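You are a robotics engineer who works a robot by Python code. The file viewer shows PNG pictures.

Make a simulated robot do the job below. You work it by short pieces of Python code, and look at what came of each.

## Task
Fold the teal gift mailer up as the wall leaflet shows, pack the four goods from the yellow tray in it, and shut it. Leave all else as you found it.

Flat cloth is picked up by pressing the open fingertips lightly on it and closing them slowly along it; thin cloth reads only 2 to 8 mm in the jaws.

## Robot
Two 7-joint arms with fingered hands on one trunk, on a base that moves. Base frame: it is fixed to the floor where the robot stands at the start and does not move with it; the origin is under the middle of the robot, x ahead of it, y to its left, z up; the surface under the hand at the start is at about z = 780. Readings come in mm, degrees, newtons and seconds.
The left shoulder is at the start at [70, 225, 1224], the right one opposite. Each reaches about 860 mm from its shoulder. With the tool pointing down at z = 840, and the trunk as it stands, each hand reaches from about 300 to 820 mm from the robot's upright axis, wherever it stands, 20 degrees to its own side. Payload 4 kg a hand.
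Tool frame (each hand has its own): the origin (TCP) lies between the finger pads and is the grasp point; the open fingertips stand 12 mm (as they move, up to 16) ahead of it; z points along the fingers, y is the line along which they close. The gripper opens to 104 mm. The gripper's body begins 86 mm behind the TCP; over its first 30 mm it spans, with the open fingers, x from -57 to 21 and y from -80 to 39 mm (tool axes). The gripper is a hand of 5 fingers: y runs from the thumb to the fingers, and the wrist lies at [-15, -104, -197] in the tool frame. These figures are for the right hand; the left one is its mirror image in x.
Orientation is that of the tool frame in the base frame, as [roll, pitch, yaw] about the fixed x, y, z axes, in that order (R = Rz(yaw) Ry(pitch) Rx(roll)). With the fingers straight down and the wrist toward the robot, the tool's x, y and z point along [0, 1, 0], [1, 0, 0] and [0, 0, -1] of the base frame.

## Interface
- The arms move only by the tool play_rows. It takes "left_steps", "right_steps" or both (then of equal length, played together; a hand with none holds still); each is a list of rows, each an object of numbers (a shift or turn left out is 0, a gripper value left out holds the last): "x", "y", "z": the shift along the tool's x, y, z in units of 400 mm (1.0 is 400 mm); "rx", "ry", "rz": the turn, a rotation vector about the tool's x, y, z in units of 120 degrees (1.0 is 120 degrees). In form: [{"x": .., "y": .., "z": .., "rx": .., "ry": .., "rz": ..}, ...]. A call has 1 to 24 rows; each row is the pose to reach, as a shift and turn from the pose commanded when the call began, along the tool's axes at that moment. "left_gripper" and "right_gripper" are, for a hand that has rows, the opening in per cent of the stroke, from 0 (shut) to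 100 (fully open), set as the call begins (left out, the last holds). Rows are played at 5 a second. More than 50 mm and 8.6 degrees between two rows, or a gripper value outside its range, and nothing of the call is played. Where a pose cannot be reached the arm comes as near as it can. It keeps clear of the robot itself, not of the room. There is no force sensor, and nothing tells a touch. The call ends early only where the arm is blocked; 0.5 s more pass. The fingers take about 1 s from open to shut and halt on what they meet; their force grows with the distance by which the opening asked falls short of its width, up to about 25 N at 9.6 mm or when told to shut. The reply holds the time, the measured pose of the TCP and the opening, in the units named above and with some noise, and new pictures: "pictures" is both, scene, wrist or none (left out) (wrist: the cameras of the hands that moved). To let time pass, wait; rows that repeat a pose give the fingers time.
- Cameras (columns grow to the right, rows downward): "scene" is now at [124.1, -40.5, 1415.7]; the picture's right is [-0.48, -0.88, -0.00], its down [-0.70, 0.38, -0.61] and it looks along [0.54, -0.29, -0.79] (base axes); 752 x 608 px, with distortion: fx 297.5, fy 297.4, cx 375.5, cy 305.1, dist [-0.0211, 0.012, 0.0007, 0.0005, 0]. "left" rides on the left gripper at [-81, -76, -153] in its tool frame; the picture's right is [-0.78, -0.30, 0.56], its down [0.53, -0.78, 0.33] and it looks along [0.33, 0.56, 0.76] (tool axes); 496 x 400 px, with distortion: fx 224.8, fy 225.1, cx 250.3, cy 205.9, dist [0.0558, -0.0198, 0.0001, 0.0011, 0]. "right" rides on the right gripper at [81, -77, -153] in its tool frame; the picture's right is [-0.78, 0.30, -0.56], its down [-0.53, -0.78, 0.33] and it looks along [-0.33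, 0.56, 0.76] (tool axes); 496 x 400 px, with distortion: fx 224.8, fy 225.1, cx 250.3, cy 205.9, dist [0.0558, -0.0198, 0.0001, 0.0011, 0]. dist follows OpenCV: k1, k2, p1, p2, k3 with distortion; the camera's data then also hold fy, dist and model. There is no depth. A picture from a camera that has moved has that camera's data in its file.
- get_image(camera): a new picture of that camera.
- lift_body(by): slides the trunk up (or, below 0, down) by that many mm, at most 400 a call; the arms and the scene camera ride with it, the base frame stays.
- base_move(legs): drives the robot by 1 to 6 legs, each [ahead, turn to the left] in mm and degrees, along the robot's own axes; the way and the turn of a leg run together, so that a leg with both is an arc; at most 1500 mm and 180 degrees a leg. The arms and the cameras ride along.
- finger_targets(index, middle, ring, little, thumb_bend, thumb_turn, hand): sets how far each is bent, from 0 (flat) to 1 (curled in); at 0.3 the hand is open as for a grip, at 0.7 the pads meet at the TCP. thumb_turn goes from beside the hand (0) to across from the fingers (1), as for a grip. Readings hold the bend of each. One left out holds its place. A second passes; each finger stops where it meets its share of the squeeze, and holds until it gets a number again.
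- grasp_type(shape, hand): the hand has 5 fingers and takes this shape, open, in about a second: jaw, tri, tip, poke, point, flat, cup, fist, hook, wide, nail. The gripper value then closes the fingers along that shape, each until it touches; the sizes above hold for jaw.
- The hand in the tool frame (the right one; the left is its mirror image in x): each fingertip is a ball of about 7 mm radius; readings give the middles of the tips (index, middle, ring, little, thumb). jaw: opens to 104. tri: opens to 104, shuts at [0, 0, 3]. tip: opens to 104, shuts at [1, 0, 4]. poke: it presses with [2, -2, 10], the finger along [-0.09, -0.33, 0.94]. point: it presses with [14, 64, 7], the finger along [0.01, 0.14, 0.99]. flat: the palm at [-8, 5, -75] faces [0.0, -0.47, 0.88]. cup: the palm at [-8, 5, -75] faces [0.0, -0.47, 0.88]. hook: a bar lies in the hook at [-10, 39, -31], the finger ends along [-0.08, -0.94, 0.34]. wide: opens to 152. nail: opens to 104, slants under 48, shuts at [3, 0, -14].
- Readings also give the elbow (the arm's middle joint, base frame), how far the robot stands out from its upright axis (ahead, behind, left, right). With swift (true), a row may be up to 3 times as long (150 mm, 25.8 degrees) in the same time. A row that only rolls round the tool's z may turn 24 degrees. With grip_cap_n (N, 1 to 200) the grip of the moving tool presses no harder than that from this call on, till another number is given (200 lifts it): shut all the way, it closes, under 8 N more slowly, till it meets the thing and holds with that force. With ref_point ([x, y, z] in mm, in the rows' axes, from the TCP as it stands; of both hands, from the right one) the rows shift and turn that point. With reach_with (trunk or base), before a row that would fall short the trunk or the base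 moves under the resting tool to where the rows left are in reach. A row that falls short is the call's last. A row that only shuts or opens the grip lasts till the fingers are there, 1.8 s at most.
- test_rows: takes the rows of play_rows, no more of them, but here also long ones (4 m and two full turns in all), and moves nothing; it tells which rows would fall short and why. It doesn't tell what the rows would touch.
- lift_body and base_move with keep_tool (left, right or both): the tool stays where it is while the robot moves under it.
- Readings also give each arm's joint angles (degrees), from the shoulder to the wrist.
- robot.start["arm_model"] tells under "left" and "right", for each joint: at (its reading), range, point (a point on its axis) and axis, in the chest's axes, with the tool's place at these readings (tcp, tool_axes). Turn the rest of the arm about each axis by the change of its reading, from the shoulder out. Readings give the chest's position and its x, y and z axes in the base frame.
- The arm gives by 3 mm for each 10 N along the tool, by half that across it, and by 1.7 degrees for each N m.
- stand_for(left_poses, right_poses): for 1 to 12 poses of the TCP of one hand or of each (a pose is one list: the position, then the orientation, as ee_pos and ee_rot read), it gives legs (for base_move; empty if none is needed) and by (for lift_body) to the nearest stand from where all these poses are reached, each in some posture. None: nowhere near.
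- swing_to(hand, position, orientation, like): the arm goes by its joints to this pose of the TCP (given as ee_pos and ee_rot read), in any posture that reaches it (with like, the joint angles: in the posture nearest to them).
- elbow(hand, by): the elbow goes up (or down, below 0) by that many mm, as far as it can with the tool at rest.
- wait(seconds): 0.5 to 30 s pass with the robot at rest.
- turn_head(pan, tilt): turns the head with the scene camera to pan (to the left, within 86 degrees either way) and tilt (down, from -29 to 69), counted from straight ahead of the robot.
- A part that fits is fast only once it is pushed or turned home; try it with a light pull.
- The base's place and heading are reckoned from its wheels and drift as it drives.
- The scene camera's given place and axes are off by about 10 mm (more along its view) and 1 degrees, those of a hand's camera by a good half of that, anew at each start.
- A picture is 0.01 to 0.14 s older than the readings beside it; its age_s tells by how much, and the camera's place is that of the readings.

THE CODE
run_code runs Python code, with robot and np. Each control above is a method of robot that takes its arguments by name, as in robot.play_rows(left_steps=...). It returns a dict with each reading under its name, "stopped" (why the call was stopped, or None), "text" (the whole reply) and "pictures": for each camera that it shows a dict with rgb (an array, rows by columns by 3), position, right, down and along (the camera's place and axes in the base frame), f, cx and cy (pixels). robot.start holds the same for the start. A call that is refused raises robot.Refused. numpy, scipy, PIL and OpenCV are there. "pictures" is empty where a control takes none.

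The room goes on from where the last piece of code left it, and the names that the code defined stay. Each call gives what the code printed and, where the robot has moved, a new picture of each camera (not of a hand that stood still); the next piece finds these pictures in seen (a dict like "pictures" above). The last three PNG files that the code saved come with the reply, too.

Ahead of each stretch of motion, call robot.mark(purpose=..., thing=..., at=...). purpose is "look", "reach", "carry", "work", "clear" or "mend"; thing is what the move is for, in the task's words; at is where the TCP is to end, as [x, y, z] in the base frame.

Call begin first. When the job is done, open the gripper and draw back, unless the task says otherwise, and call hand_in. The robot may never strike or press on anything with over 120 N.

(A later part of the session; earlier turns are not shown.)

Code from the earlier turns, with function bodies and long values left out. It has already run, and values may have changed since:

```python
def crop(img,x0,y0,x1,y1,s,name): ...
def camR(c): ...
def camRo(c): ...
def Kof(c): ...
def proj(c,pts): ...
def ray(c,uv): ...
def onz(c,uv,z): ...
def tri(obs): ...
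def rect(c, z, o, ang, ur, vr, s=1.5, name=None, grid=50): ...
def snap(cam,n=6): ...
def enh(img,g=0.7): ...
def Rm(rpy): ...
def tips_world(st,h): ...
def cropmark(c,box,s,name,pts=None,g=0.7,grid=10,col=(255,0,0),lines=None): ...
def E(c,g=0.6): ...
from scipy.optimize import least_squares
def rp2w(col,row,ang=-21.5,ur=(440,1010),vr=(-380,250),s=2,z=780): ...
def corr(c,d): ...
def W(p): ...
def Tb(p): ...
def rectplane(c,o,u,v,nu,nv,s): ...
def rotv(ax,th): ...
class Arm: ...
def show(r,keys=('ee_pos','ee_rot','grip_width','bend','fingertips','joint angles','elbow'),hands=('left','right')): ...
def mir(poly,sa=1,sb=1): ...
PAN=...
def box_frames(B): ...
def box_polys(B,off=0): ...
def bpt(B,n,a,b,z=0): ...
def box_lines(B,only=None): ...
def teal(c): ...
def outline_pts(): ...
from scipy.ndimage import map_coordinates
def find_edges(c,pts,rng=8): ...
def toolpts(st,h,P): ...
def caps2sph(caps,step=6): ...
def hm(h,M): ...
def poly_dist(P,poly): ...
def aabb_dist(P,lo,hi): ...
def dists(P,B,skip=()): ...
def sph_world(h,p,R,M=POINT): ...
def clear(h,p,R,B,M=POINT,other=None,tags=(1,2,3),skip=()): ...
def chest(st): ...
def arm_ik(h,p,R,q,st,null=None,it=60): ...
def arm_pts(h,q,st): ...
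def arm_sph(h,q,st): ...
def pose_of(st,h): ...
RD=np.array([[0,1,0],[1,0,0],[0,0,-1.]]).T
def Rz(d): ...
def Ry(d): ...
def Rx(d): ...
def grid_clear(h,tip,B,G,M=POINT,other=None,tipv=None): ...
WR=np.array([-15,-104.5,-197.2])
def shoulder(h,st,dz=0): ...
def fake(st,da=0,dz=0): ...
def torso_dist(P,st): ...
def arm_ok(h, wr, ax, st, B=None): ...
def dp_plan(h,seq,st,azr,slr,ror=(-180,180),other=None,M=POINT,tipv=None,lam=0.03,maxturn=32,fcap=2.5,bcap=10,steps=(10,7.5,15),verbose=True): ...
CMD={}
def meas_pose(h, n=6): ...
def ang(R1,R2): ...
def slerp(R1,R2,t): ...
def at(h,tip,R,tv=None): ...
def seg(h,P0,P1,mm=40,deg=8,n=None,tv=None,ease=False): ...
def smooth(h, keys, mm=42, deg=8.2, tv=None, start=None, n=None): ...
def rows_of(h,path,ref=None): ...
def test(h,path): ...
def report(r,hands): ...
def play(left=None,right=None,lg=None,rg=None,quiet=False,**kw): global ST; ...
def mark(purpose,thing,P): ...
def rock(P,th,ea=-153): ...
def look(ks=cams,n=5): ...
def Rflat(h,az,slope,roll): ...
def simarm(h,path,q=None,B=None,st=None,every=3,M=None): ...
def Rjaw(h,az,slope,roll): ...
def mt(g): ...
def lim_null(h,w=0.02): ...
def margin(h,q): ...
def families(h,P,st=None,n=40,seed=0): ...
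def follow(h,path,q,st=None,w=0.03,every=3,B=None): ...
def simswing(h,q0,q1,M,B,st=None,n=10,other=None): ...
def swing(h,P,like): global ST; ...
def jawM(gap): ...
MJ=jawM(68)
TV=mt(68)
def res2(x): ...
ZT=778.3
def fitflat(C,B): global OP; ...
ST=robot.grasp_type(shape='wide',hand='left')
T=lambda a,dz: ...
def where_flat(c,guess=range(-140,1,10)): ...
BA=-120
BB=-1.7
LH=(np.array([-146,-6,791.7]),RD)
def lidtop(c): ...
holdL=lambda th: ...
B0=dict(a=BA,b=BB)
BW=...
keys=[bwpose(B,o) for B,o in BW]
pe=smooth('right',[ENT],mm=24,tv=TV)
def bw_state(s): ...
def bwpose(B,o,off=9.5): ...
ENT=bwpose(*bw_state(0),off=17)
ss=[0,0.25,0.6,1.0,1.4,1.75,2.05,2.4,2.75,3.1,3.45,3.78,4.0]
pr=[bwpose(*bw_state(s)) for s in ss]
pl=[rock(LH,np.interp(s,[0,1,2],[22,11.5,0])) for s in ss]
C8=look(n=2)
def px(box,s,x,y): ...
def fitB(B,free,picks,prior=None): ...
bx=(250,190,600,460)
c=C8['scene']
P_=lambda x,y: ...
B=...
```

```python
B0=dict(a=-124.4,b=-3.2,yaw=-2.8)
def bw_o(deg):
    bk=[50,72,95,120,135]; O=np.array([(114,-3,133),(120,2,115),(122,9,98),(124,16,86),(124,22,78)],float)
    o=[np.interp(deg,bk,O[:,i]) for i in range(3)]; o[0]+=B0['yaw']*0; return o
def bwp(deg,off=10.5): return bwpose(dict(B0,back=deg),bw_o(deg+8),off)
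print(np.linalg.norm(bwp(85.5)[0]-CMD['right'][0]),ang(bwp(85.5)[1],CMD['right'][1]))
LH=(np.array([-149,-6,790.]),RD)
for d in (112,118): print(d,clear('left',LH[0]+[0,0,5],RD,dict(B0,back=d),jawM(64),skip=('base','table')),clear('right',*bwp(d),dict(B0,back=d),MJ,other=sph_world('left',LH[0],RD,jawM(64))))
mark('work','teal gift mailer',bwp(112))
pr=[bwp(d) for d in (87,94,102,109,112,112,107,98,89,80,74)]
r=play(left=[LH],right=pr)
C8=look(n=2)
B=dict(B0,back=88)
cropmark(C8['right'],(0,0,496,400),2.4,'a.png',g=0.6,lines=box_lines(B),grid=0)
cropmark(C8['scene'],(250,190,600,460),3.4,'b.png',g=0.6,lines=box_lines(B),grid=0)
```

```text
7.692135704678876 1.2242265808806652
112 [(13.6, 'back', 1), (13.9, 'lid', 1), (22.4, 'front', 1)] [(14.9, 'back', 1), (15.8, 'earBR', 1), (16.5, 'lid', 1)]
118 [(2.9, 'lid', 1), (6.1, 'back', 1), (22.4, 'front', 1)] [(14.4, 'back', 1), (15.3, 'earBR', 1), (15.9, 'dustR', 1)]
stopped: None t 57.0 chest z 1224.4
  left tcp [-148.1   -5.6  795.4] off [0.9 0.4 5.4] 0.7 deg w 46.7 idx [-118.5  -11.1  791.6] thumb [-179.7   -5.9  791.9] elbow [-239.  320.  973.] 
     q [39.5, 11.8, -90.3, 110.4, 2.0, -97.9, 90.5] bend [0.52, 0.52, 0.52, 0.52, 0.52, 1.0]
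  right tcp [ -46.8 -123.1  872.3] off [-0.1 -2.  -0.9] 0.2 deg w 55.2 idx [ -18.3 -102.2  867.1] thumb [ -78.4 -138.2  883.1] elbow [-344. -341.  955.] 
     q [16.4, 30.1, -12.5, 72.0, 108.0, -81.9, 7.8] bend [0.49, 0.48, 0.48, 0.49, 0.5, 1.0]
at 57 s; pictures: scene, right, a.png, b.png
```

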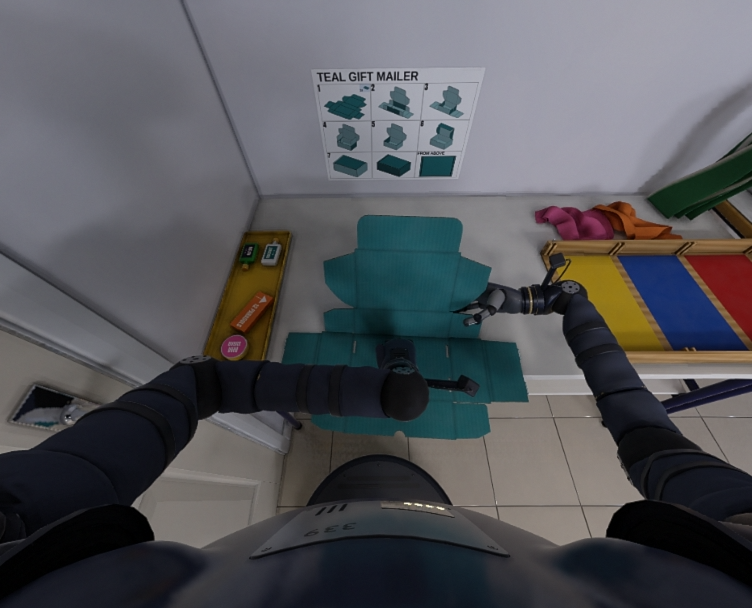

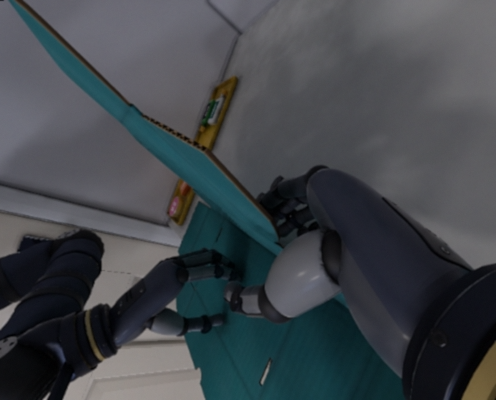

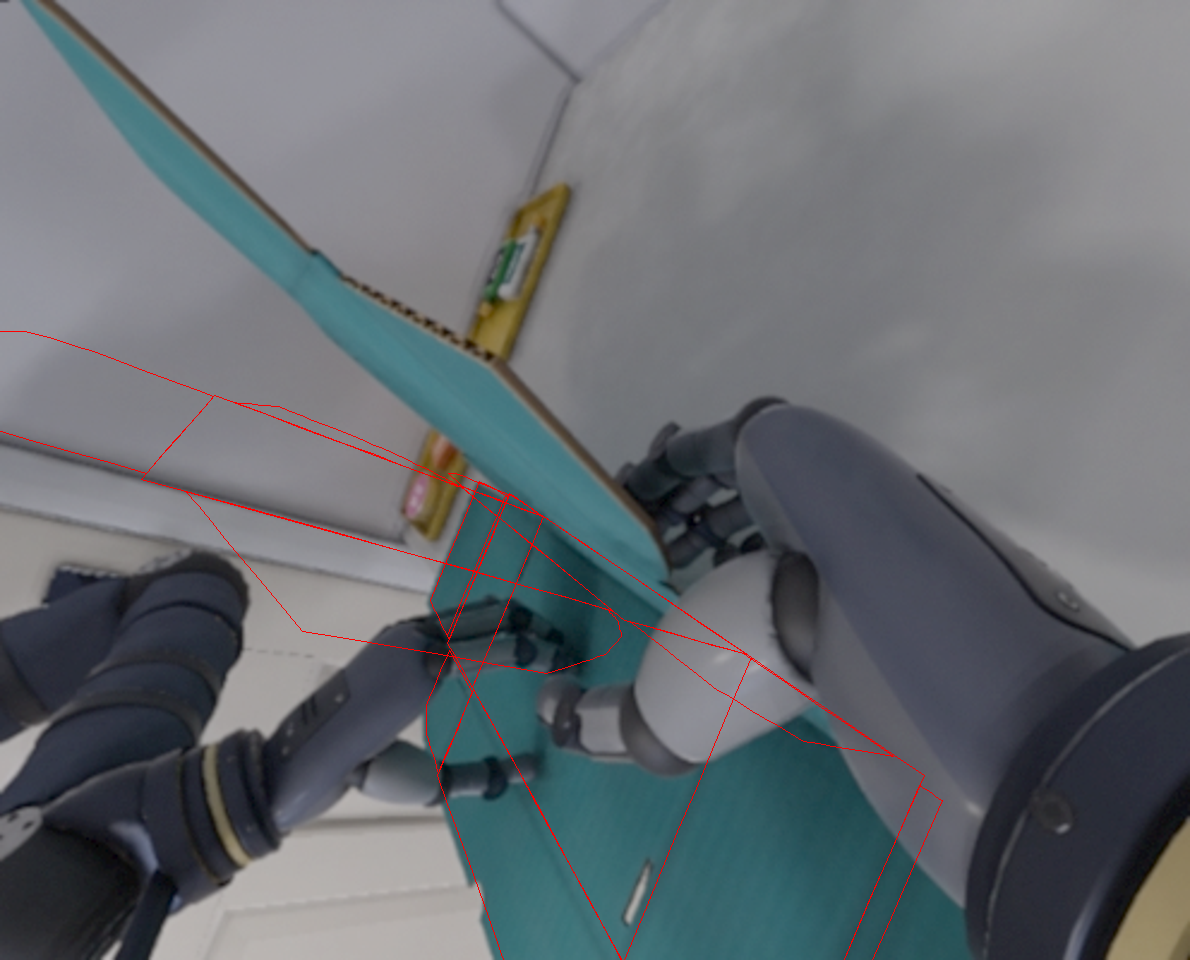

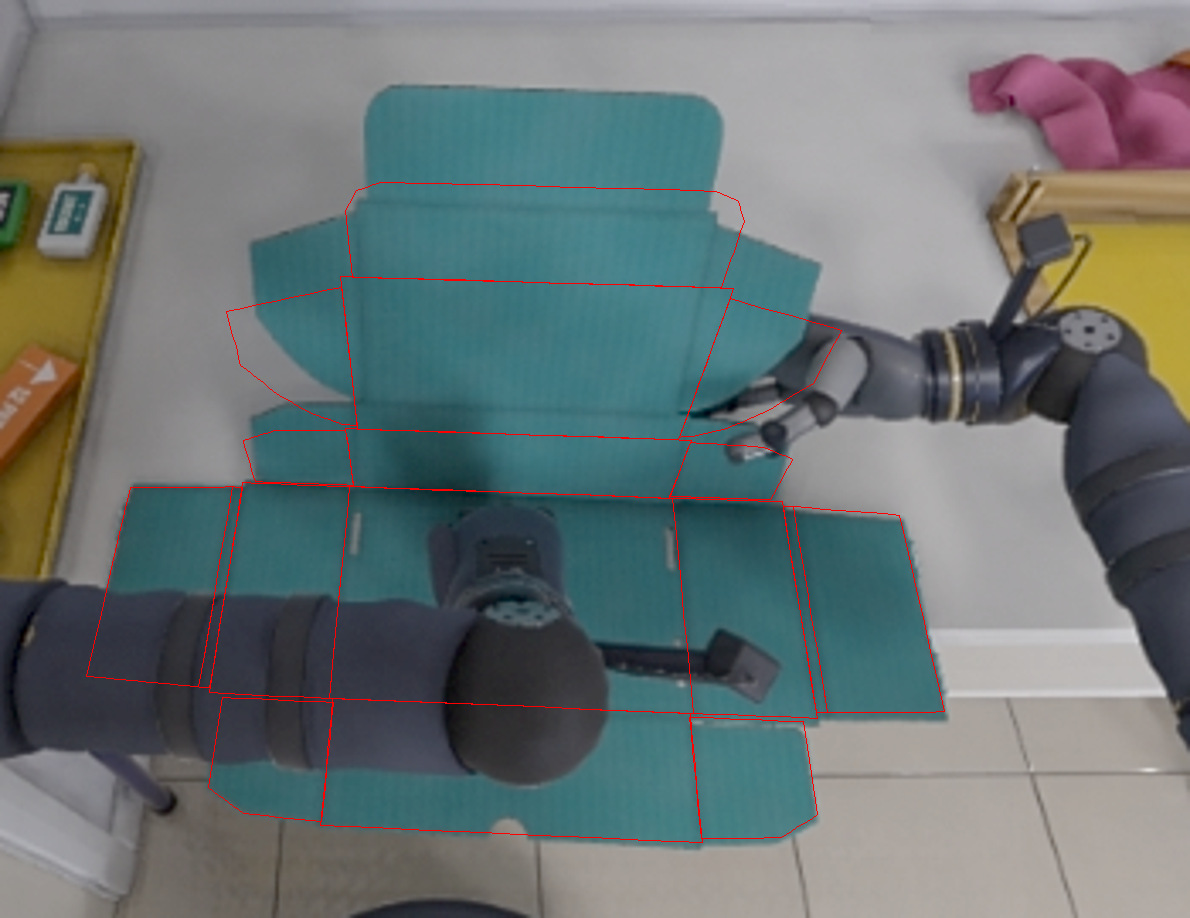

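```python
c=C8['scene']
B=fitB(dict(B0,back=70),['a','b','yaw','back','lid'],[(c,'inR',(67.5,-268.5),P_(900,519)),(c,'inR',(-67.5,-268.5),P_(946,719)),(c,'inL',(67.5,268.5),P_(132,485)),(c,'dustL',(265,168),P_(250,243)),(c,'dustR',(265,-168),P_(821,265)),
(c,'base',(39.5,107.5),P_(356,533)),(c,'base',(39.5,-107.5),P_(670,548)),(c,'front',(-139,0),P_(508,819)),(c,'earBL',(131,180),P_(252,417))],prior={'lid':3})
print(clear('right',*pose_of(ST,'right'),B,MJ,tags=(0,)))
cropmark(C8['right'],(180,100,340,270),7,'a.png',g=0.5,lines=box_lines(B),grid=0)
```

```text
{'a': -125.5, 'b': -3.6, 'yaw': -3.5, 'back': 69.0, 'lid': 0.9} res [0.9 0.1 0.1 0.2 0.2 0.4 0.3 0.4 0.7]
[(-4.0, 'lid', 0), (-0.3, 'back', 0), (0.9, 'dustR', 0)]
at 57 s; pictures: a.png
```

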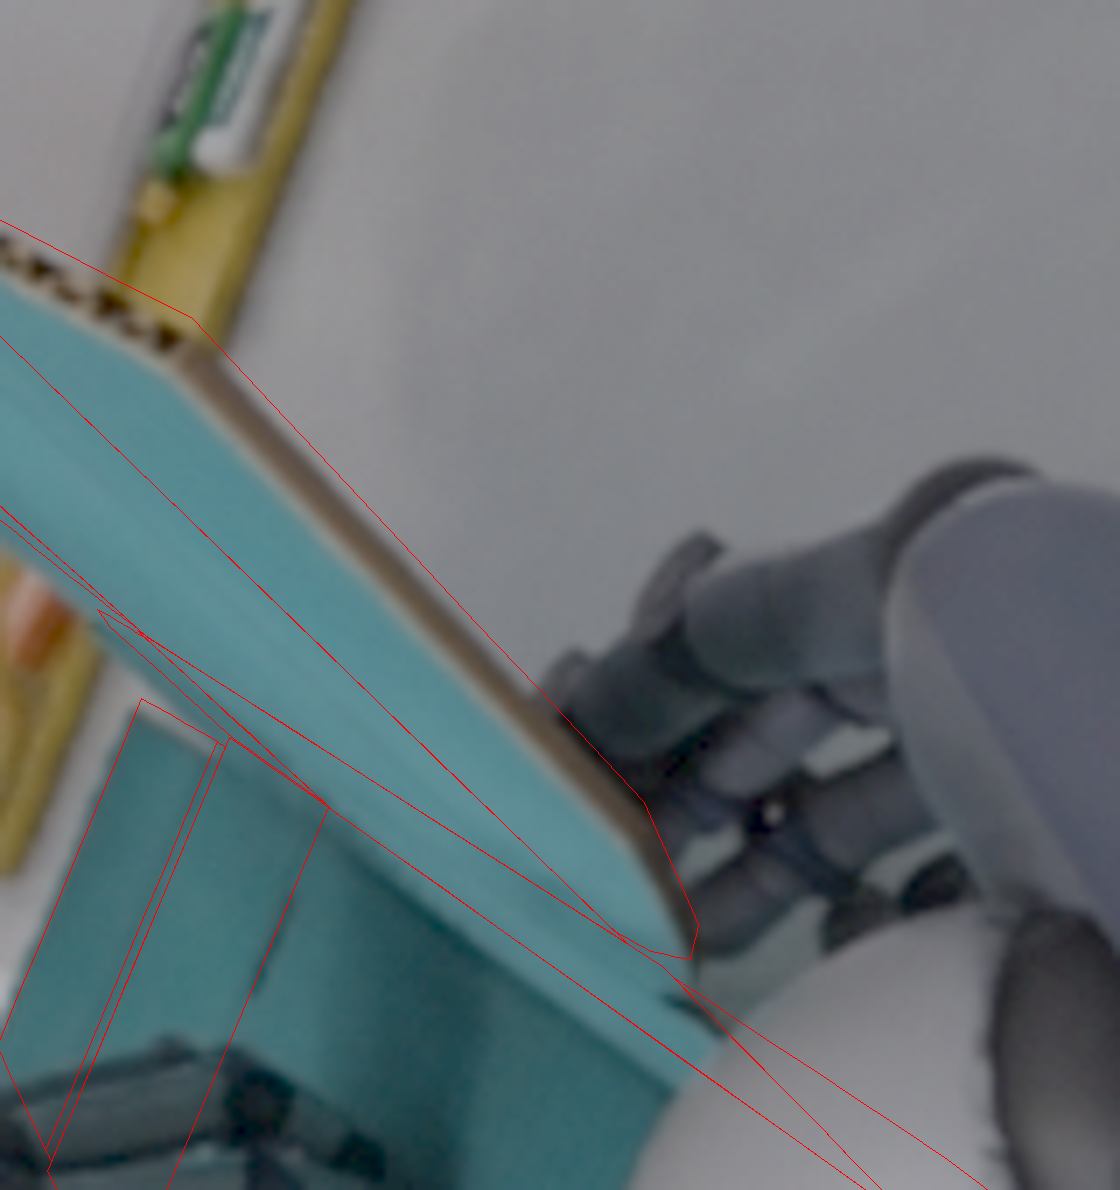

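```python
B0=dict(a=-125.5,b=-3.6,yaw=-3.5)
def back_angle(c,B0,lo=0,hi=150):
    # back wall angle from the top edge of the tuck flap in the head camera
    t=teal(c); best=None
    for d in np.arange(lo,hi,0.5):
        Bx=dict(B0,back=d); Q=np.array([bpt(Bx,'tuck',364,b) for b in np.linspace(-60,60,9)]+[bpt(Bx,'dustL',a,168) for a in (222,240,258)]+[bpt(Bx,'dustL',276,135)])
        Qi=np.array([bpt(Bx,'tuck',359,b) for b in np.linspace(-60,60,9)]+[bpt(Bx,'dustL',a,163) for a in (222,240,258)]+[bpt(Bx,'dustL',271,134)])
        ui=proj(c,W(Qi)); uo=2*proj(c,W(Q))-ui
        s=(map_coordinates(t,[ui[:,1],ui[:,0]],order=1)-map_coordinates(t,[uo[:,1],uo[:,0]],order=1)).mean()
        if best is None or s>best[0]: best=(s,d)
    return best[1],round(best[0],2)
print(back_angle(C8['scene'],B0))
def bwp(deg,off=8.5,r=79): return at('right',bpt(dict(B0,back=deg),'back',74.5+r,-96,-off),Rjaw('right',*bw_o(deg+8)),TV)
mark('work','teal gift mailer',bwp(48,r=90))
pr=[bwp(63,r=82),bwp(55,r=86),bwp(48,r=90)]
print([clear('right',*P,None,MJ)[0] for P in pr])
r=play(right=pr)
for i in range(3): print(back_angle(look(['scene'],1)['scene'],B0))
```

```text
(np.float64(70.5), np.float64(1.35))
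[(28.2, 'table', 1), (24.4, 'table', 1), (20.3, 'table', 1)]
Traceback (most recent call last):
  File "code51", line 18, in <module>
    r=play(right=pr)
  File "code21", line 65, in play
    assert np.linalg.norm(q[0]-pr[0])<49.9 and ang(q[1],pr[1])<8.58,(h,np.linalg.norm(q[0]-pr[0]),ang(q[1],pr[1])); pr=q
           ^^^^^^^^^^^^^^^^^^^^^^^^^^^^^^^^^^^^^^^^^^^^^^^^^^^^^^^^
AssertionError: ('right', np.float64(13.661596323786398), np.float64(8.971762621917309))
at 57 s; pictures: none, as the robot has not moved
```

```python
r=play(right=smooth('right',pr,mm=12,tv=TV))
for i in range(3): print(back_angle(look(['scene'],1)['scene'],B0))
```

```text
stopped: None t 58.3 chest z 1223.3
  right tcp [  -7.3 -121.6  868. ] off [-0.8 -0.6 -1.8] 0.3 deg w 55.6 idx [  19.1 -104.2  851.2] thumb [ -34.  -132.7  890.5] elbow [-310. -342.  970.] 
     q [24.1, 30.8, -19.2, 65.2, 105.6, -80.9, 28.9] bend [0.48, 0.48, 0.48, 0.49, 0.5, 1.0]
(np.float64(43.5), np.float64(1.29))
(np.float64(43.5), np.float64(1.3))
(np.float64(43.5), np.float64(1.3))
at 58 s; pictures: scene, right
```

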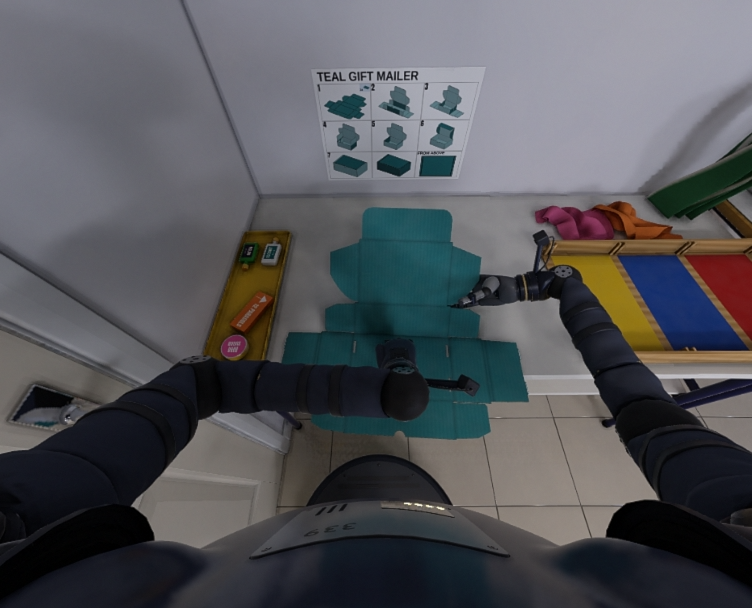

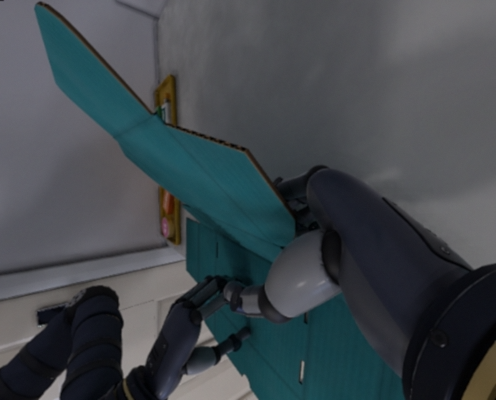

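```python
def bwq(deg,r,b,o): return at('right',bpt(dict(B0,back=deg),'back',74.5+r,b,-8.5),Rjaw('right',*o),TV)
pr=[bwq(36,108,-102,(110,-3,140)),bwq(25,130,-108,(104,-4,150))]
print([(clear('right',*P,None,MJ)[0],np.linalg.norm(P[0]+P[1]@WR-shoulder('right',ST))) for P in pr])
mark('clear','teal gift mailer',pr[-1])
r=play(right=smooth('right',pr,mm=14,tv=TV))
for i in range(2): print(back_angle(look(['scene'],1)['scene'],B0))
```

```text
[((18.8, 'table', 1), np.float64(571.4669122862912)), ((13.0, 'table', 1), np.float64(591.5692328459083))]
stopped: None t 60.0 chest z 1223.3
  right tcp [  57.1 -132.2  860.7] off [-0.6 -0.8 -0.2] 0.2 deg w 55.6 idx [  77.8 -121.2  833.7] thumb [  39.3 -136.6  892.4] elbow [-258. -327.  992.] 
     q [35.2, 28.7, -24.4, 52.0, 100.2, -81.2, 50.0] bend [0.49, 0.48, 0.48, 0.49, 0.5, 1.0]
(np.float64(36.5), np.float64(1.28))
(np.float64(36.5), np.float64(1.28))
at 60 s; pictures: scene, right
```

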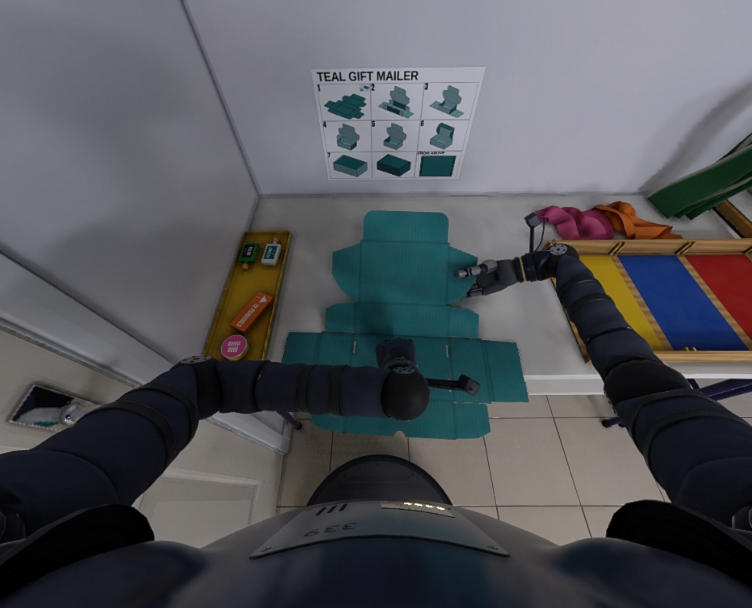

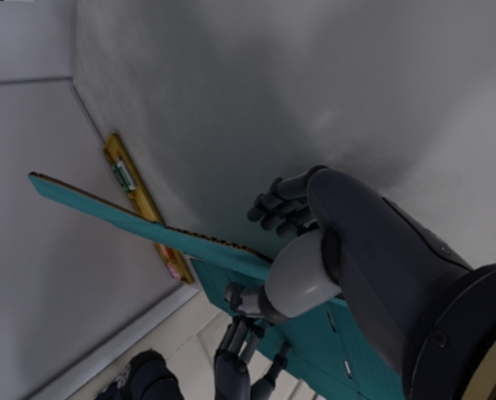

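```python
def Rbox(B): return Rz(B.get('yaw',0))
def bxy(B,a,b,z): return np.array([B['a'],B['b'],ZT])+Rbox(B)@np.array([a,b,z],float)
U=dict(B0,back=36.5)
for yaw in (-60,-75,-90):
    LF=(bxy(B0,22,25,12),Rz(yaw)@RD)
    print(yaw,[clear('left',LF[0]+[0,0,5],LF[1],dict(U,front=f),jawM(62),skip=('base','table'))[0] for f in (90,125,150,175)])
LF=(bxy(B0,22,25,12),Rz(-80)@RD)
pl=smooth('left',[(CMD['left'][0]+[5,3,22],RD),(LF[0]+[0,0,20],LF[1]),LF])
follow('left',pl,np.array(ST['left_joint angles']))
hold=sph_world('left',LF[0]+[0,0,5],LF[1],jawM(62))
seq=[(B,bpt(B,'front',-74.5-56,-70,-9.5)) for B in [dict(U,front=f) for f in (0,25,50,75,100,125,150)]]
pp=dp_plan('right',seq,ST,(0,90),(-30,75),ror=(120,240),other=hold,M=MJ,tipv=TV,steps=(10,7.5,10))
```

```text
-60 [(16.2, 'back', 1), (16.2, 'back', 1), (-1.3, 'front', 1), (14.9, 'front', 1)]
-75 [(20.0, 'back', 1), (20.0, 'back', 1), (8.1, 'front', 1), (16.6, 'front', 1)]
-90 [(25.5, 'back', 1), (25.5, 'back', 1), (16.9, 'front', 1), (16.9, 'front', 1)]
   0 [  40.   12.  -88.  113.    4. -100.   88.] err 0.0 elbow [-233.  323.  975.] (13, 'handle')
   3 [ 46.  22. -89. 115.  12. -79.  69.] err 0.0 elbow [-221.  375. 1004.] (-27, 'handle')
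   6 [ 52.  28. -90. 113.  26. -59.  46.] err 0.0 elbow [-210.  409. 1037.] (-27, 'handle')
   9 [ 60.  30. -94. 107.  50. -44.  14.] err 0.0 elbow [-191.  419. 1073.] (-32, 'wall')
   11 [ 60.  29. -96. 101.  62. -39.  -4.] err 0.0 elbow [-188.  413. 1071.] (-26, 'wall')
cost 1.4
   [ 30.    7.5 200. ] finger 2.4 body 25.0 arm 29 sw 20 [-260.  -66.  770.]
   [ 30.    7.5 200. ] finger 11.1 body 29.8 arm 30 sw 20 [-259.  -66.  794.]
   [ 30.    7.5 200. ] finger 9.8 body 37.1 arm 23 sw 80 [-247.  -66.  816.]
   [ 30.    7.5 200. ] finger 6.8 body 44.9 arm 15 sw 30 [-228.  -67.  831.]
   [ 30.    7.5 200. ] finger 2.7 body 51.3 arm 19 sw 40 [-204.  -69.  836.]
   [ 20.  15. 200.] finger 3.0 body 60.8 arm 15 sw 70 [-180.  -70.  830.]
   [ 20.  30. 200.] finger 2.5 body 60.7 arm 42 sw 110 [-160.  -72.  815.]
at 60 s; pictures: none, as the robot has not moved
```

```python
LF=(bxy(B0,27,22,790.5-ZT),RD)
print([clear('left',LF[0]+[0,0,5],LF[1],dict(U,front=f),jawM(62),skip=('base','table'))[0] for f in (90,125,130,135)])
hold=sph_world('left',LF[0]+[0,0,5],LF[1],jawM(62))
def fw_o(d): return (np.interp(d,[0,100,150],[42,38,30]),np.interp(d,[0,90,125,150],[3,8,20,35]),192)
def fwp(d,off=9.5,r=56): return at('right',bpt(dict(U,front=d),'front',-74.5-r,-62,-off),Rjaw('right',*fw_o(d)),TV)
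for d in (0,25,50,75,100,125): print(d,clear('right',*fwp(d),dict(U,front=d),MJ,other=hold),clear('right',*fwp(d),dict(U,front=d),MJ,tags=(0,))[0])
P=CMD['right']; out=(P[0]+np.array([8,-78,6]),P[1])
F0=fwp(0,off=20); Fpre=(F0[0]+np.array([-38,-32,-2]),F0[1])
k2=at('right',(-20,-235,880),Rjaw('right',85,3,165),TV); k3=at('right',(-230,-190,850),Rjaw('right',58,5,183),TV); k4=(Fpre[0]+np.array([-8,-14,36]),Fpre[1])
pr=smooth('right',[out,k2,k3,k4,Fpre,F0],tv=TV); print(len(pr))
for i,P in enumerate(pr): print(i,clear('right',*P,U,MJ,tags=(0,1,2,3),other=hold)[:2])
pf=[fwp(d) for d in (0,15,35,55,75,95,112,125)]
follow('right',pr+pf,np.array(ST['right_joint angles']),B=U)
print(test('right',pr+pf))
```

```text
[(12.4, 'back', 1), (3.8, 'front', 2), (0.2, 'front', 1), (-4.2, 'front', 1)]
0 [(6.2, 'front', 1), (6.9, 'earFR', 1), (47.9, 'base', 1)] (-1.9, 'front', 0)
25 [(7.5, 'front', 1), (14.2, 'earFR', 1), (44.6, 'base', 1)] (0.0, 'front', 0)
50 [(4.9, 'front', 1), (18.0, 'earFR', 1), (42.2, 'base', 1)] (-4.6, 'front', 0)
75 [(2.0, 'front', 1), (17.0, 'earFR', 1), (33.1, 'other', 1)] (-7.7, 'front', 0)
100 [(-0.4, 'front', 1), (15.3, 'earFR', 1), (16.5, 'other', 1)] (-6.4, 'front', 0)
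125 [(0.0, 'front', 1), (13.7, 'other', 2), (15.9, 'earFR', 1)] (-7.7, 'front', 0)
17
0 [(13.6, 'table', 1), (18.5, 'dustR', 0)]
1 [(16.8, 'table', 1), (23.9, 'dustR', 0)]
2 [(28.3, 'table', 1), (31.6, 'dustR', 0)]
3 [(34.6, 'dustR', 0), (50.0, 'table', 1)]
4 [(56.9, 'dustR', 0), (67.1, 'earBR', 1)]
5 [(72.1, 'earBR', 1), (74.1, 'table', 1)]
6 [(69.4, 'inR', 1), (71.0, 'table', 1)]
7 [(65.0, 'inR', 1), (66.6, 'table', 1)]
8 [(59.4, 'inR', 1), (62.1, 'table', 1)]
9 [(52.6, 'inR', 1), (63.9, 'rimR', 1)]
10 [(56.7, 'inR', 1), (56.8, 'earFR', 1)]
11 [(39.3, 'earFR', 1), (59.0, 'outR', 1)]
12 [(28.9, 'earFR', 1), (49.5, 'front', 1)]
13 [(18.1, 'earFR', 0), (25.0, 'front', 0)]
14 [(8.3, 'front', 0), (9.3, 'earFR', 0)]
15 [(14.0, 'front', 0), (22.8, 'earFR', 1)]
16 [(8.6, 'front', 0), (12.3, 'earFR', 2)]
   0 [ 37.  30. -24.  47. 101. -84.  47.] err 0.0 elbow [-251. -335. 1004.] (86, 'rackF')
   3 [ 27.  43. -20.  66. 104. -81.  66.] err 0.0 elbow [-314. -401. 1015.] (103, 'rackF')
   6 [ -9.  62.  -4. 103. 108. -60.  95.] err 0.0 elbow [-448. -470. 1065.] (127, 'torso')
   9 [-50.  55.  21. 125.  97. -48. 112.] err 0.0 elbow [-570. -455. 1091.] (120, 'torso')
   12 [-61.  25.  17. 136.  76. -50. 118.] err 0.0 elbow [-694. -325. 1064.] (62, 'torso')
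   15 [-55.   8.   4. 127.  62. -48. 117.] err 0.0 elbow [-698. -228. 1018.] (19, 'torso')
   18 [-52.   4.   3. 132.  52. -54. 126.] err 0.0 elbow [-690. -205. 1004.] (9, 'torso')
   21 [-45.  -1.   4. 141.  40. -68. 139.] err 0.0 elbow [-663. -176.  976.] (-4, 'torso')
   24 [-27.  -8.  -1. 141.  19. -91. 153.] err 0.0 elbow [-575. -134.  923.] (-44, 'torso')
every row is in reach
at 60 s; pictures: scene
```

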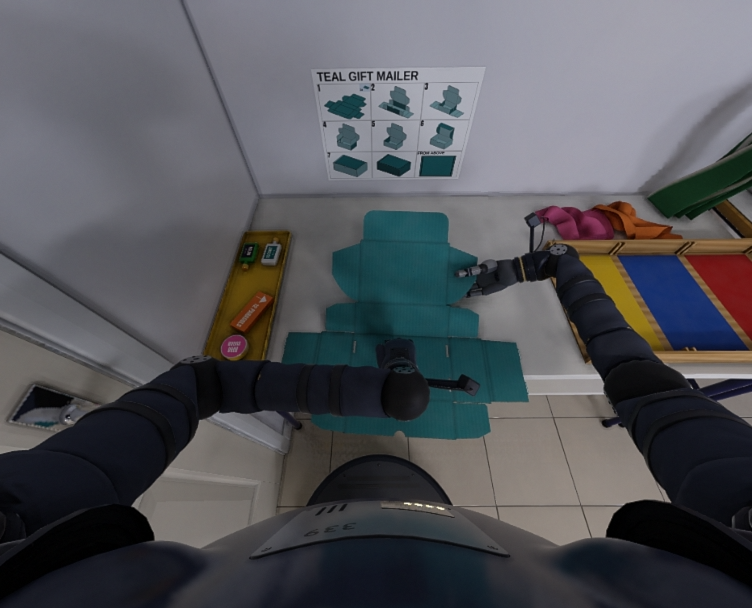

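```python
def touch(h,P,B,panel,M,side=-1,gap=2.0):
    # shift the pose along the panel's normal till the nearest fingertip just meets the panel
    R,t=box_frames(B)[panel]; S=sph_world(h,*P,M); S=S[S[:,4]==0]; q=(S[:,:3]-t)@R
    ins=poly_dist(np.c_[q[:,:2],np.zeros(len(q))],PAN[panel][3])<3
    d=(side*q[:,2]-S[:,3]-1.5)[ins].min()
    return (P[0]+R[:,2]*side*(gap-d),P[1])
def fwt(d): return touch('right',fwp(d),dict(U,front=d),'front',MJ,gap=1.5 if d>40 else 0)
mark('reach','teal gift mailer',F0)
pl=smooth('left',[(CMD['left'][0]+[3,1,15],RD),(LF[0]+[-3,-1,15],RD),LF],mm=14)
play(left=pl,right=pr)
mark('work','teal gift mailer',fwt(122))
pf=[fwt(d) for d in (2,14,30,48,66,84,100,113,122)]
r=play(right=pf)
C9=look(n=2)
B=dict(U,front=122)
cropmark(C9['right'],(0,0,496,400),2.4,'a.png',g=0.6,lines=box_lines(B),grid=0)
cropmark(C9['scene'],(250,190,600,460),3.4,'b.png',g=0.6,lines=box_lines(B),grid=0)
cropmark(C9['left'],(0,0,496,400),2.4,'c.png',g=0.5,lines=box_lines(B),grid=0)
```

```text
stopped: None t 64.1 chest z 1223.3
  left tcp [-96.9  16.7 793.9] off [ 0.3 -0.   3.4] 0.3 deg w 47.7 idx [-66.6  10.  789.7] thumb [-128.7   17.1  791.1] elbow [-221.  342.  990.] 
     q [43.5, 15.8, -86.9, 107.1, 7.2, -91.3, 87.1] bend [0.52, 0.52, 0.52, 0.52, 0.52, 1.0]
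  right tcp [-249.1  -72.3  789.8] off [ 0.3  0.1 -0.4] 0.2 deg w 55.6 idx [-248.5  -69.9  754.2] thumb [-241.1  -75.1  825.5] elbow [-681. -252. 1002.] 
     q [-50.2, 12.7, -2.0, 126.4, 54.8, -43.8, 127.6] bend [0.49, 0.48, 0.48, 0.49, 0.5, 1.0]
Traceback (most recent call last):
  File "code56", line 14, in <module>
    r=play(right=pf)
  File "code21", line 65, in play
    assert np.linalg.norm(q[0]-pr[0])<49.9 and ang(q[1],pr[1])<8.58,(h,np.linalg.norm(q[0]-pr[0]),ang(q[1],pr[1])); pr=q
           ^^^^^^^^^^^^^^^^^^^^^^^^^^^^^^^^^^^^^^^^^^^^^^^^^^^^^^^^
AssertionError: ('right', np.float64(62.30161625098926), np.float64(0.13691485312644358))
at 64 s; pictures: scene, right, left
```

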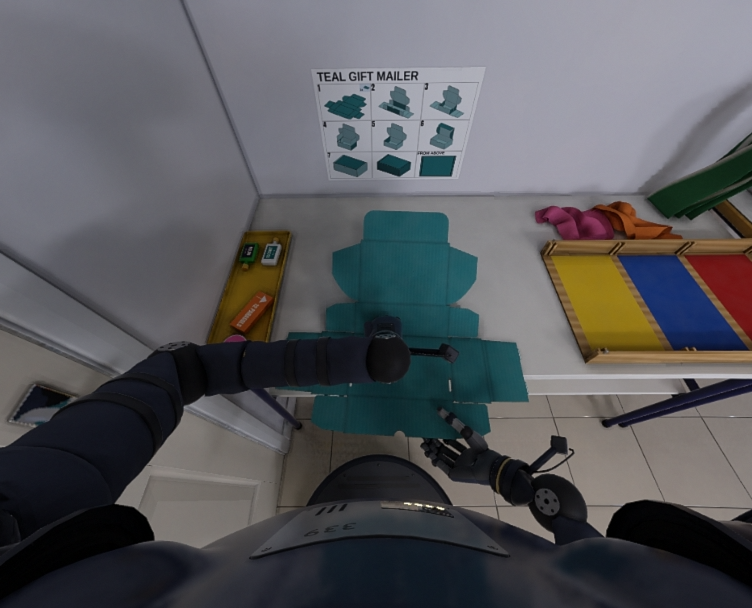

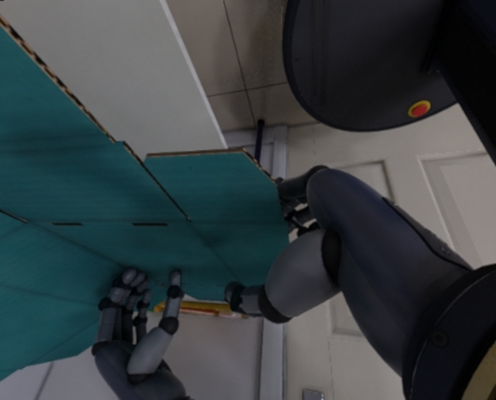

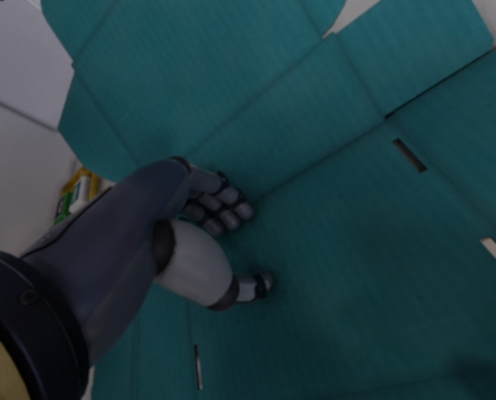

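```python
def touch(h,P,B,panel,M,side=-1,gap=2.0,thumb=False):
    R,t=box_frames(B)[panel]; S=sph_world(h,*P,M); S=S[(S[:,4]==0)&((M[:,1]<0)==thumb)]; q=(S[:,:3]-t)@R
    ins=poly_dist(np.c_[q[:,:2],np.zeros(len(q))],PAN[panel][3])<3
    d=(side*q[:,2]-S[:,3]-1.5)[ins].min()
    return (P[0]+R[:,2]*side*(gap-d),P[1])
pf=[fwt(d) for d in (2,14,30,48,66,84,100,113,122)]
print([(P[0]+P[1]@TV).round() for P in pf])
r=play(right=pf)
C9=look(n=2)
B=dict(U,front=122)
cropmark(C9['right'],(0,0,496,400),2.4,'a.png',g=0.6,lines=box_lines(B),grid=0)
cropmark(C9['scene'],(250,190,600,460),3.4,'b.png',g=0.6,lines=box_lines(B),grid=0)
cropmark(C9['left'],(0,0,496,400),2.4,'c.png',g=0.5,lines=box_lines(B),grid=0)
```

```text
[array([-260.,  -57.,  769.]), array([-260.,  -57.,  784.]), array([-258.,  -58.,  797.]), array([-253.,  -58.,  810.]), array([-243.,  -59.,  823.]), array([-230.,  -59.,  833.]), array([-215.,  -60.,  838.]), array([-201.,  -61.,  839.]), array([-191.,  -62.,  837.])]
stopped: None t 66.3 chest z 1223.6
  right tcp [-175.1  -73.4  867.1] off [ 0.3 -0.6 -0.5] 0.5 deg w 54.2 idx [-181.4  -76.5  834.5] thumb [-158.5  -71.2  899.2] elbow [-584. -226.  928.] 
     q [-28.7, 8.6, -7.3, 142.9, 23.4, -83.8, 168.4] bend [0.51, 0.49, 0.48, 0.49, 0.5, 1.0]
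at 66 s; pictures: scene, right, a.png, b.png, c.png
```

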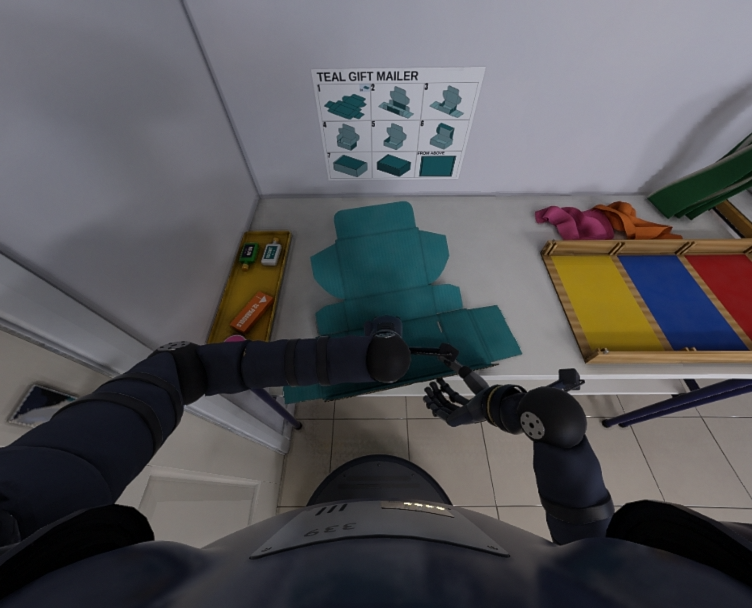

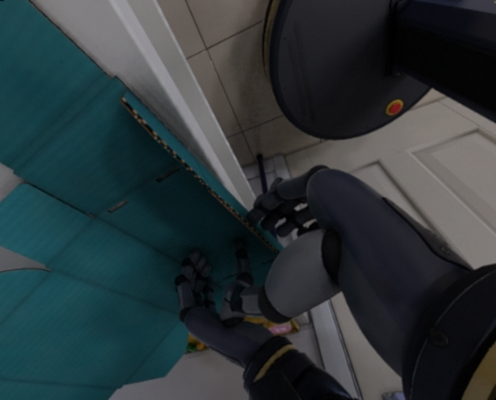

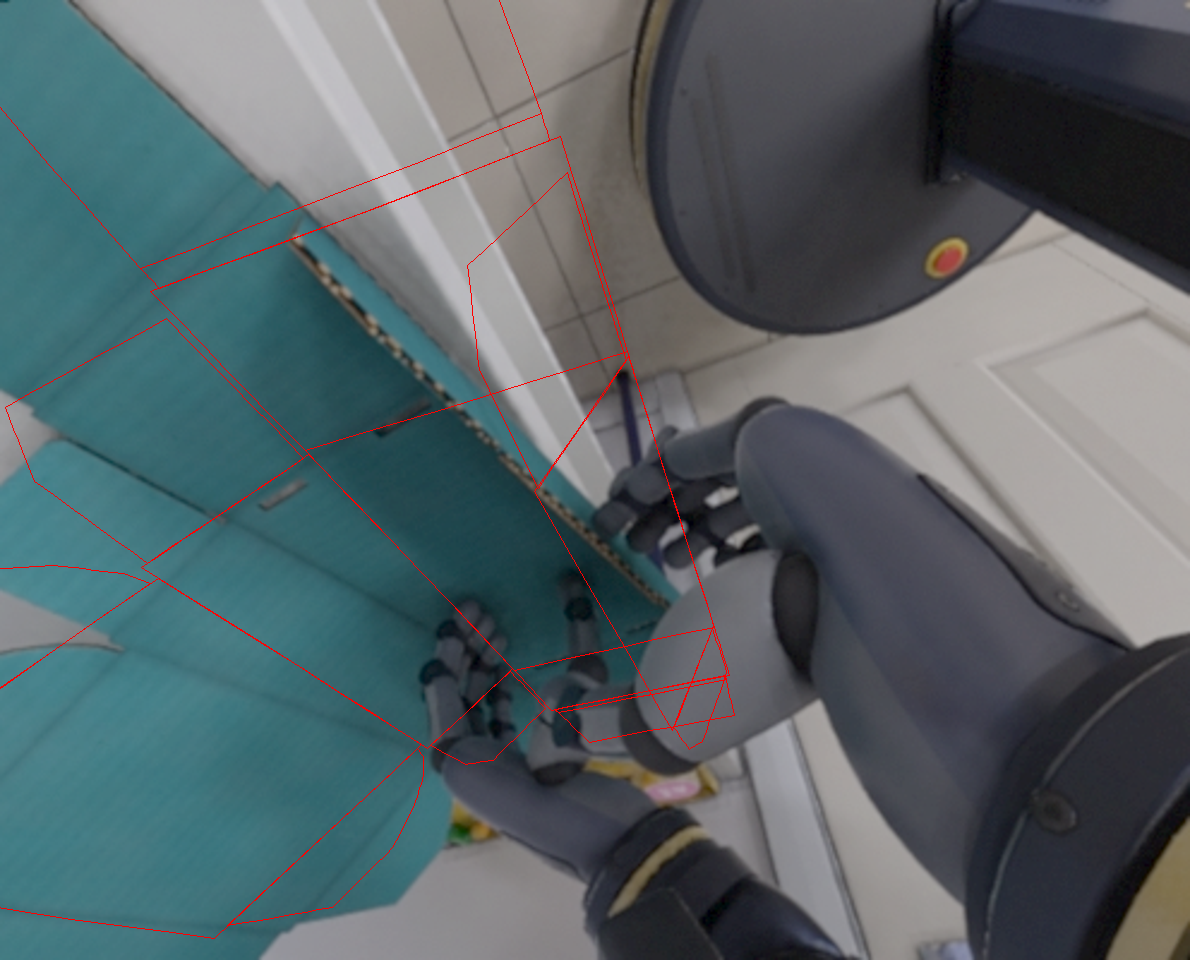

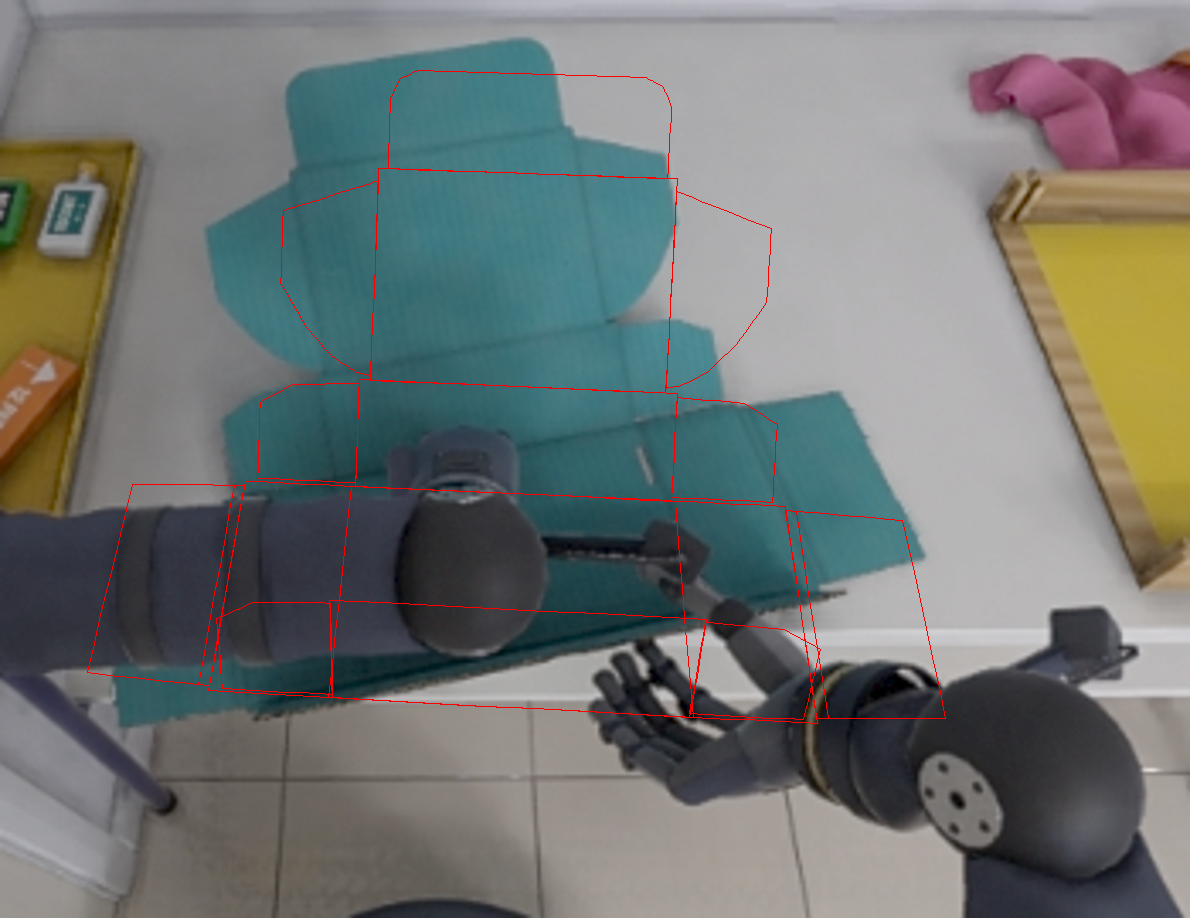

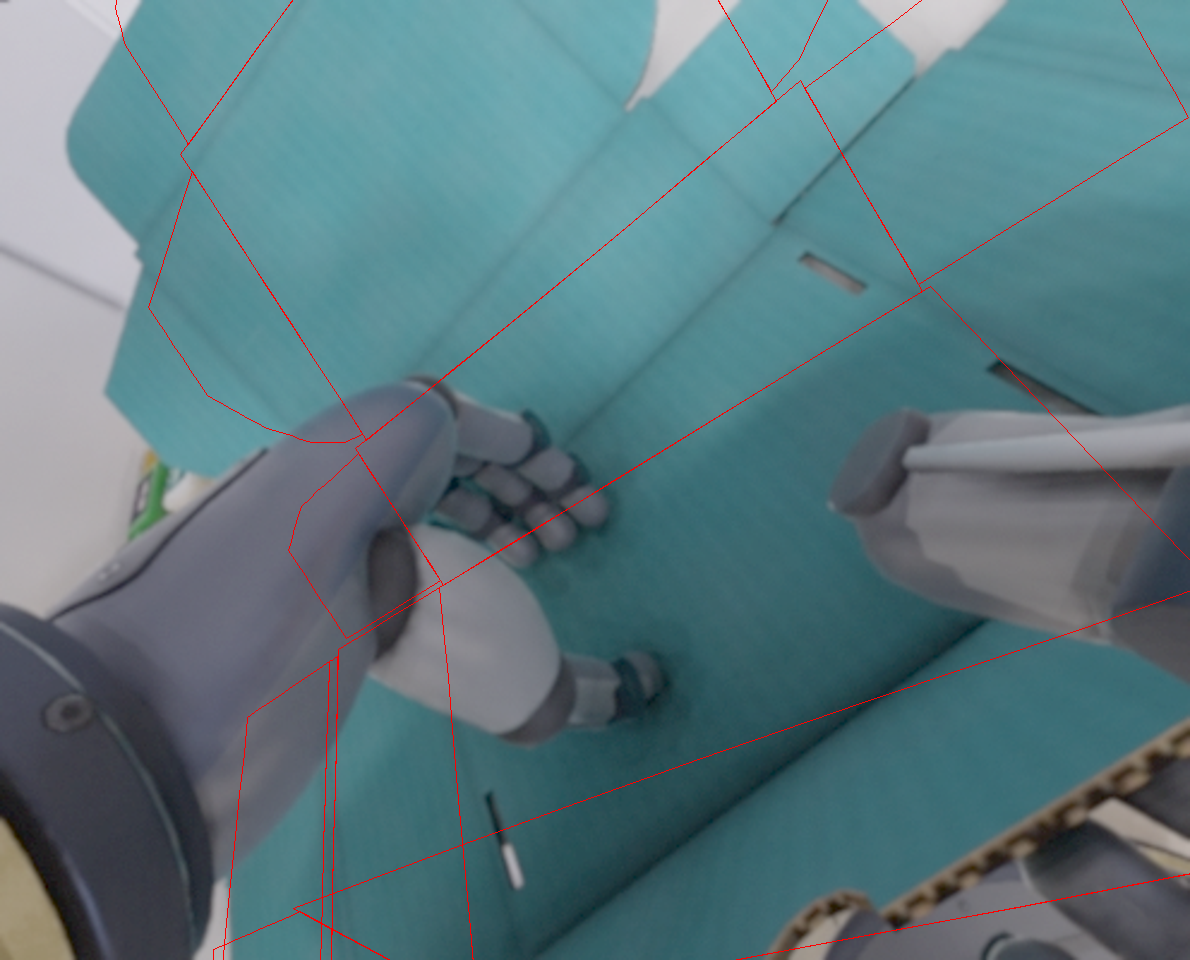

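```python
c=C9['scene']; cl=C9['left']; cr=C9['right']; Q_=lambda x,y:px((0,0),2.4,x,y)
B=fitB(dict(a=-100,b=0,yaw=12,back=36,front=85),['a','b','yaw','back','lid','front'],[(c,'inR',(67.5,-268.5),P_(839,391)),(c,'inR',(-67.5,-268.5),P_(925,555)),(c,'inL',(-67.5,268.5),P_(120,726)),(c,'dustL',(265,168),P_(205,230)),(c,'dustR',(265,-168),P_(666,155)),
(c,'base',(39.5,-107.5),P_(644,465)),(c,'earFR',(-131,-180),P_(846,592)),(c,'earFL',(-131,180),P_(252,717)),(cl,'base',(39.5,-107.5),Q_(832,273)),(cl,'base',(-39.5,107.5),Q_(503,842)),(cr,'earFR',(-131,-180),Q_(294,242)),(cr,'base',(39.5,-107.5),Q_(283,494))],prior={'lid':3})
cropmark(C9['right'],(0,0,496,400),2.4,'a.png',g=0.6,lines=box_lines(B),grid=0)
cropmark(C9['left'],(0,0,496,400),2.4,'c.png',g=0.5,lines=box_lines(B),grid=0)
report(ST,['left','right'])
```

```text
{'a': -91.0, 'b': -6.3, 'yaw': 11.8, 'back': 34.4, 'front': 68.7, 'lid': -0.0} res [0.9 0.9 1.  0.5 0.5 0.6 0.2 0.9 0.9 1.7 0.3 0.3]
stopped: None t 66.3 chest z 1223.6
  left tcp [-94.6  16.3 794.3] off [ 2.6 -0.4  3.8] 0.2 deg w 49.0 idx [-64.3   9.7 790.1] thumb [-128.1   14.9  791.8] elbow [-221.  342.  990.] 
     q [43.5, 15.8, -86.7, 106.9, 7.5, -91.2, 87.0] bend [0.52, 0.52, 0.52, 0.52, 0.52, 1.0]
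  right tcp [-175.1  -73.4  867.1] off [ 0.3 -0.6 -0.5] 0.5 deg w 54.2 idx [-181.4  -76.5  834.5] thumb [-158.5  -71.2  899.2] elbow [-584. -226.  928.] 
     q [-28.7, 8.6, -7.3, 142.9, 23.4, -83.8, 168.4] bend [0.51, 0.49, 0.48, 0.49, 0.5, 1.0]
at 66 s; pictures: a.png, c.png
```

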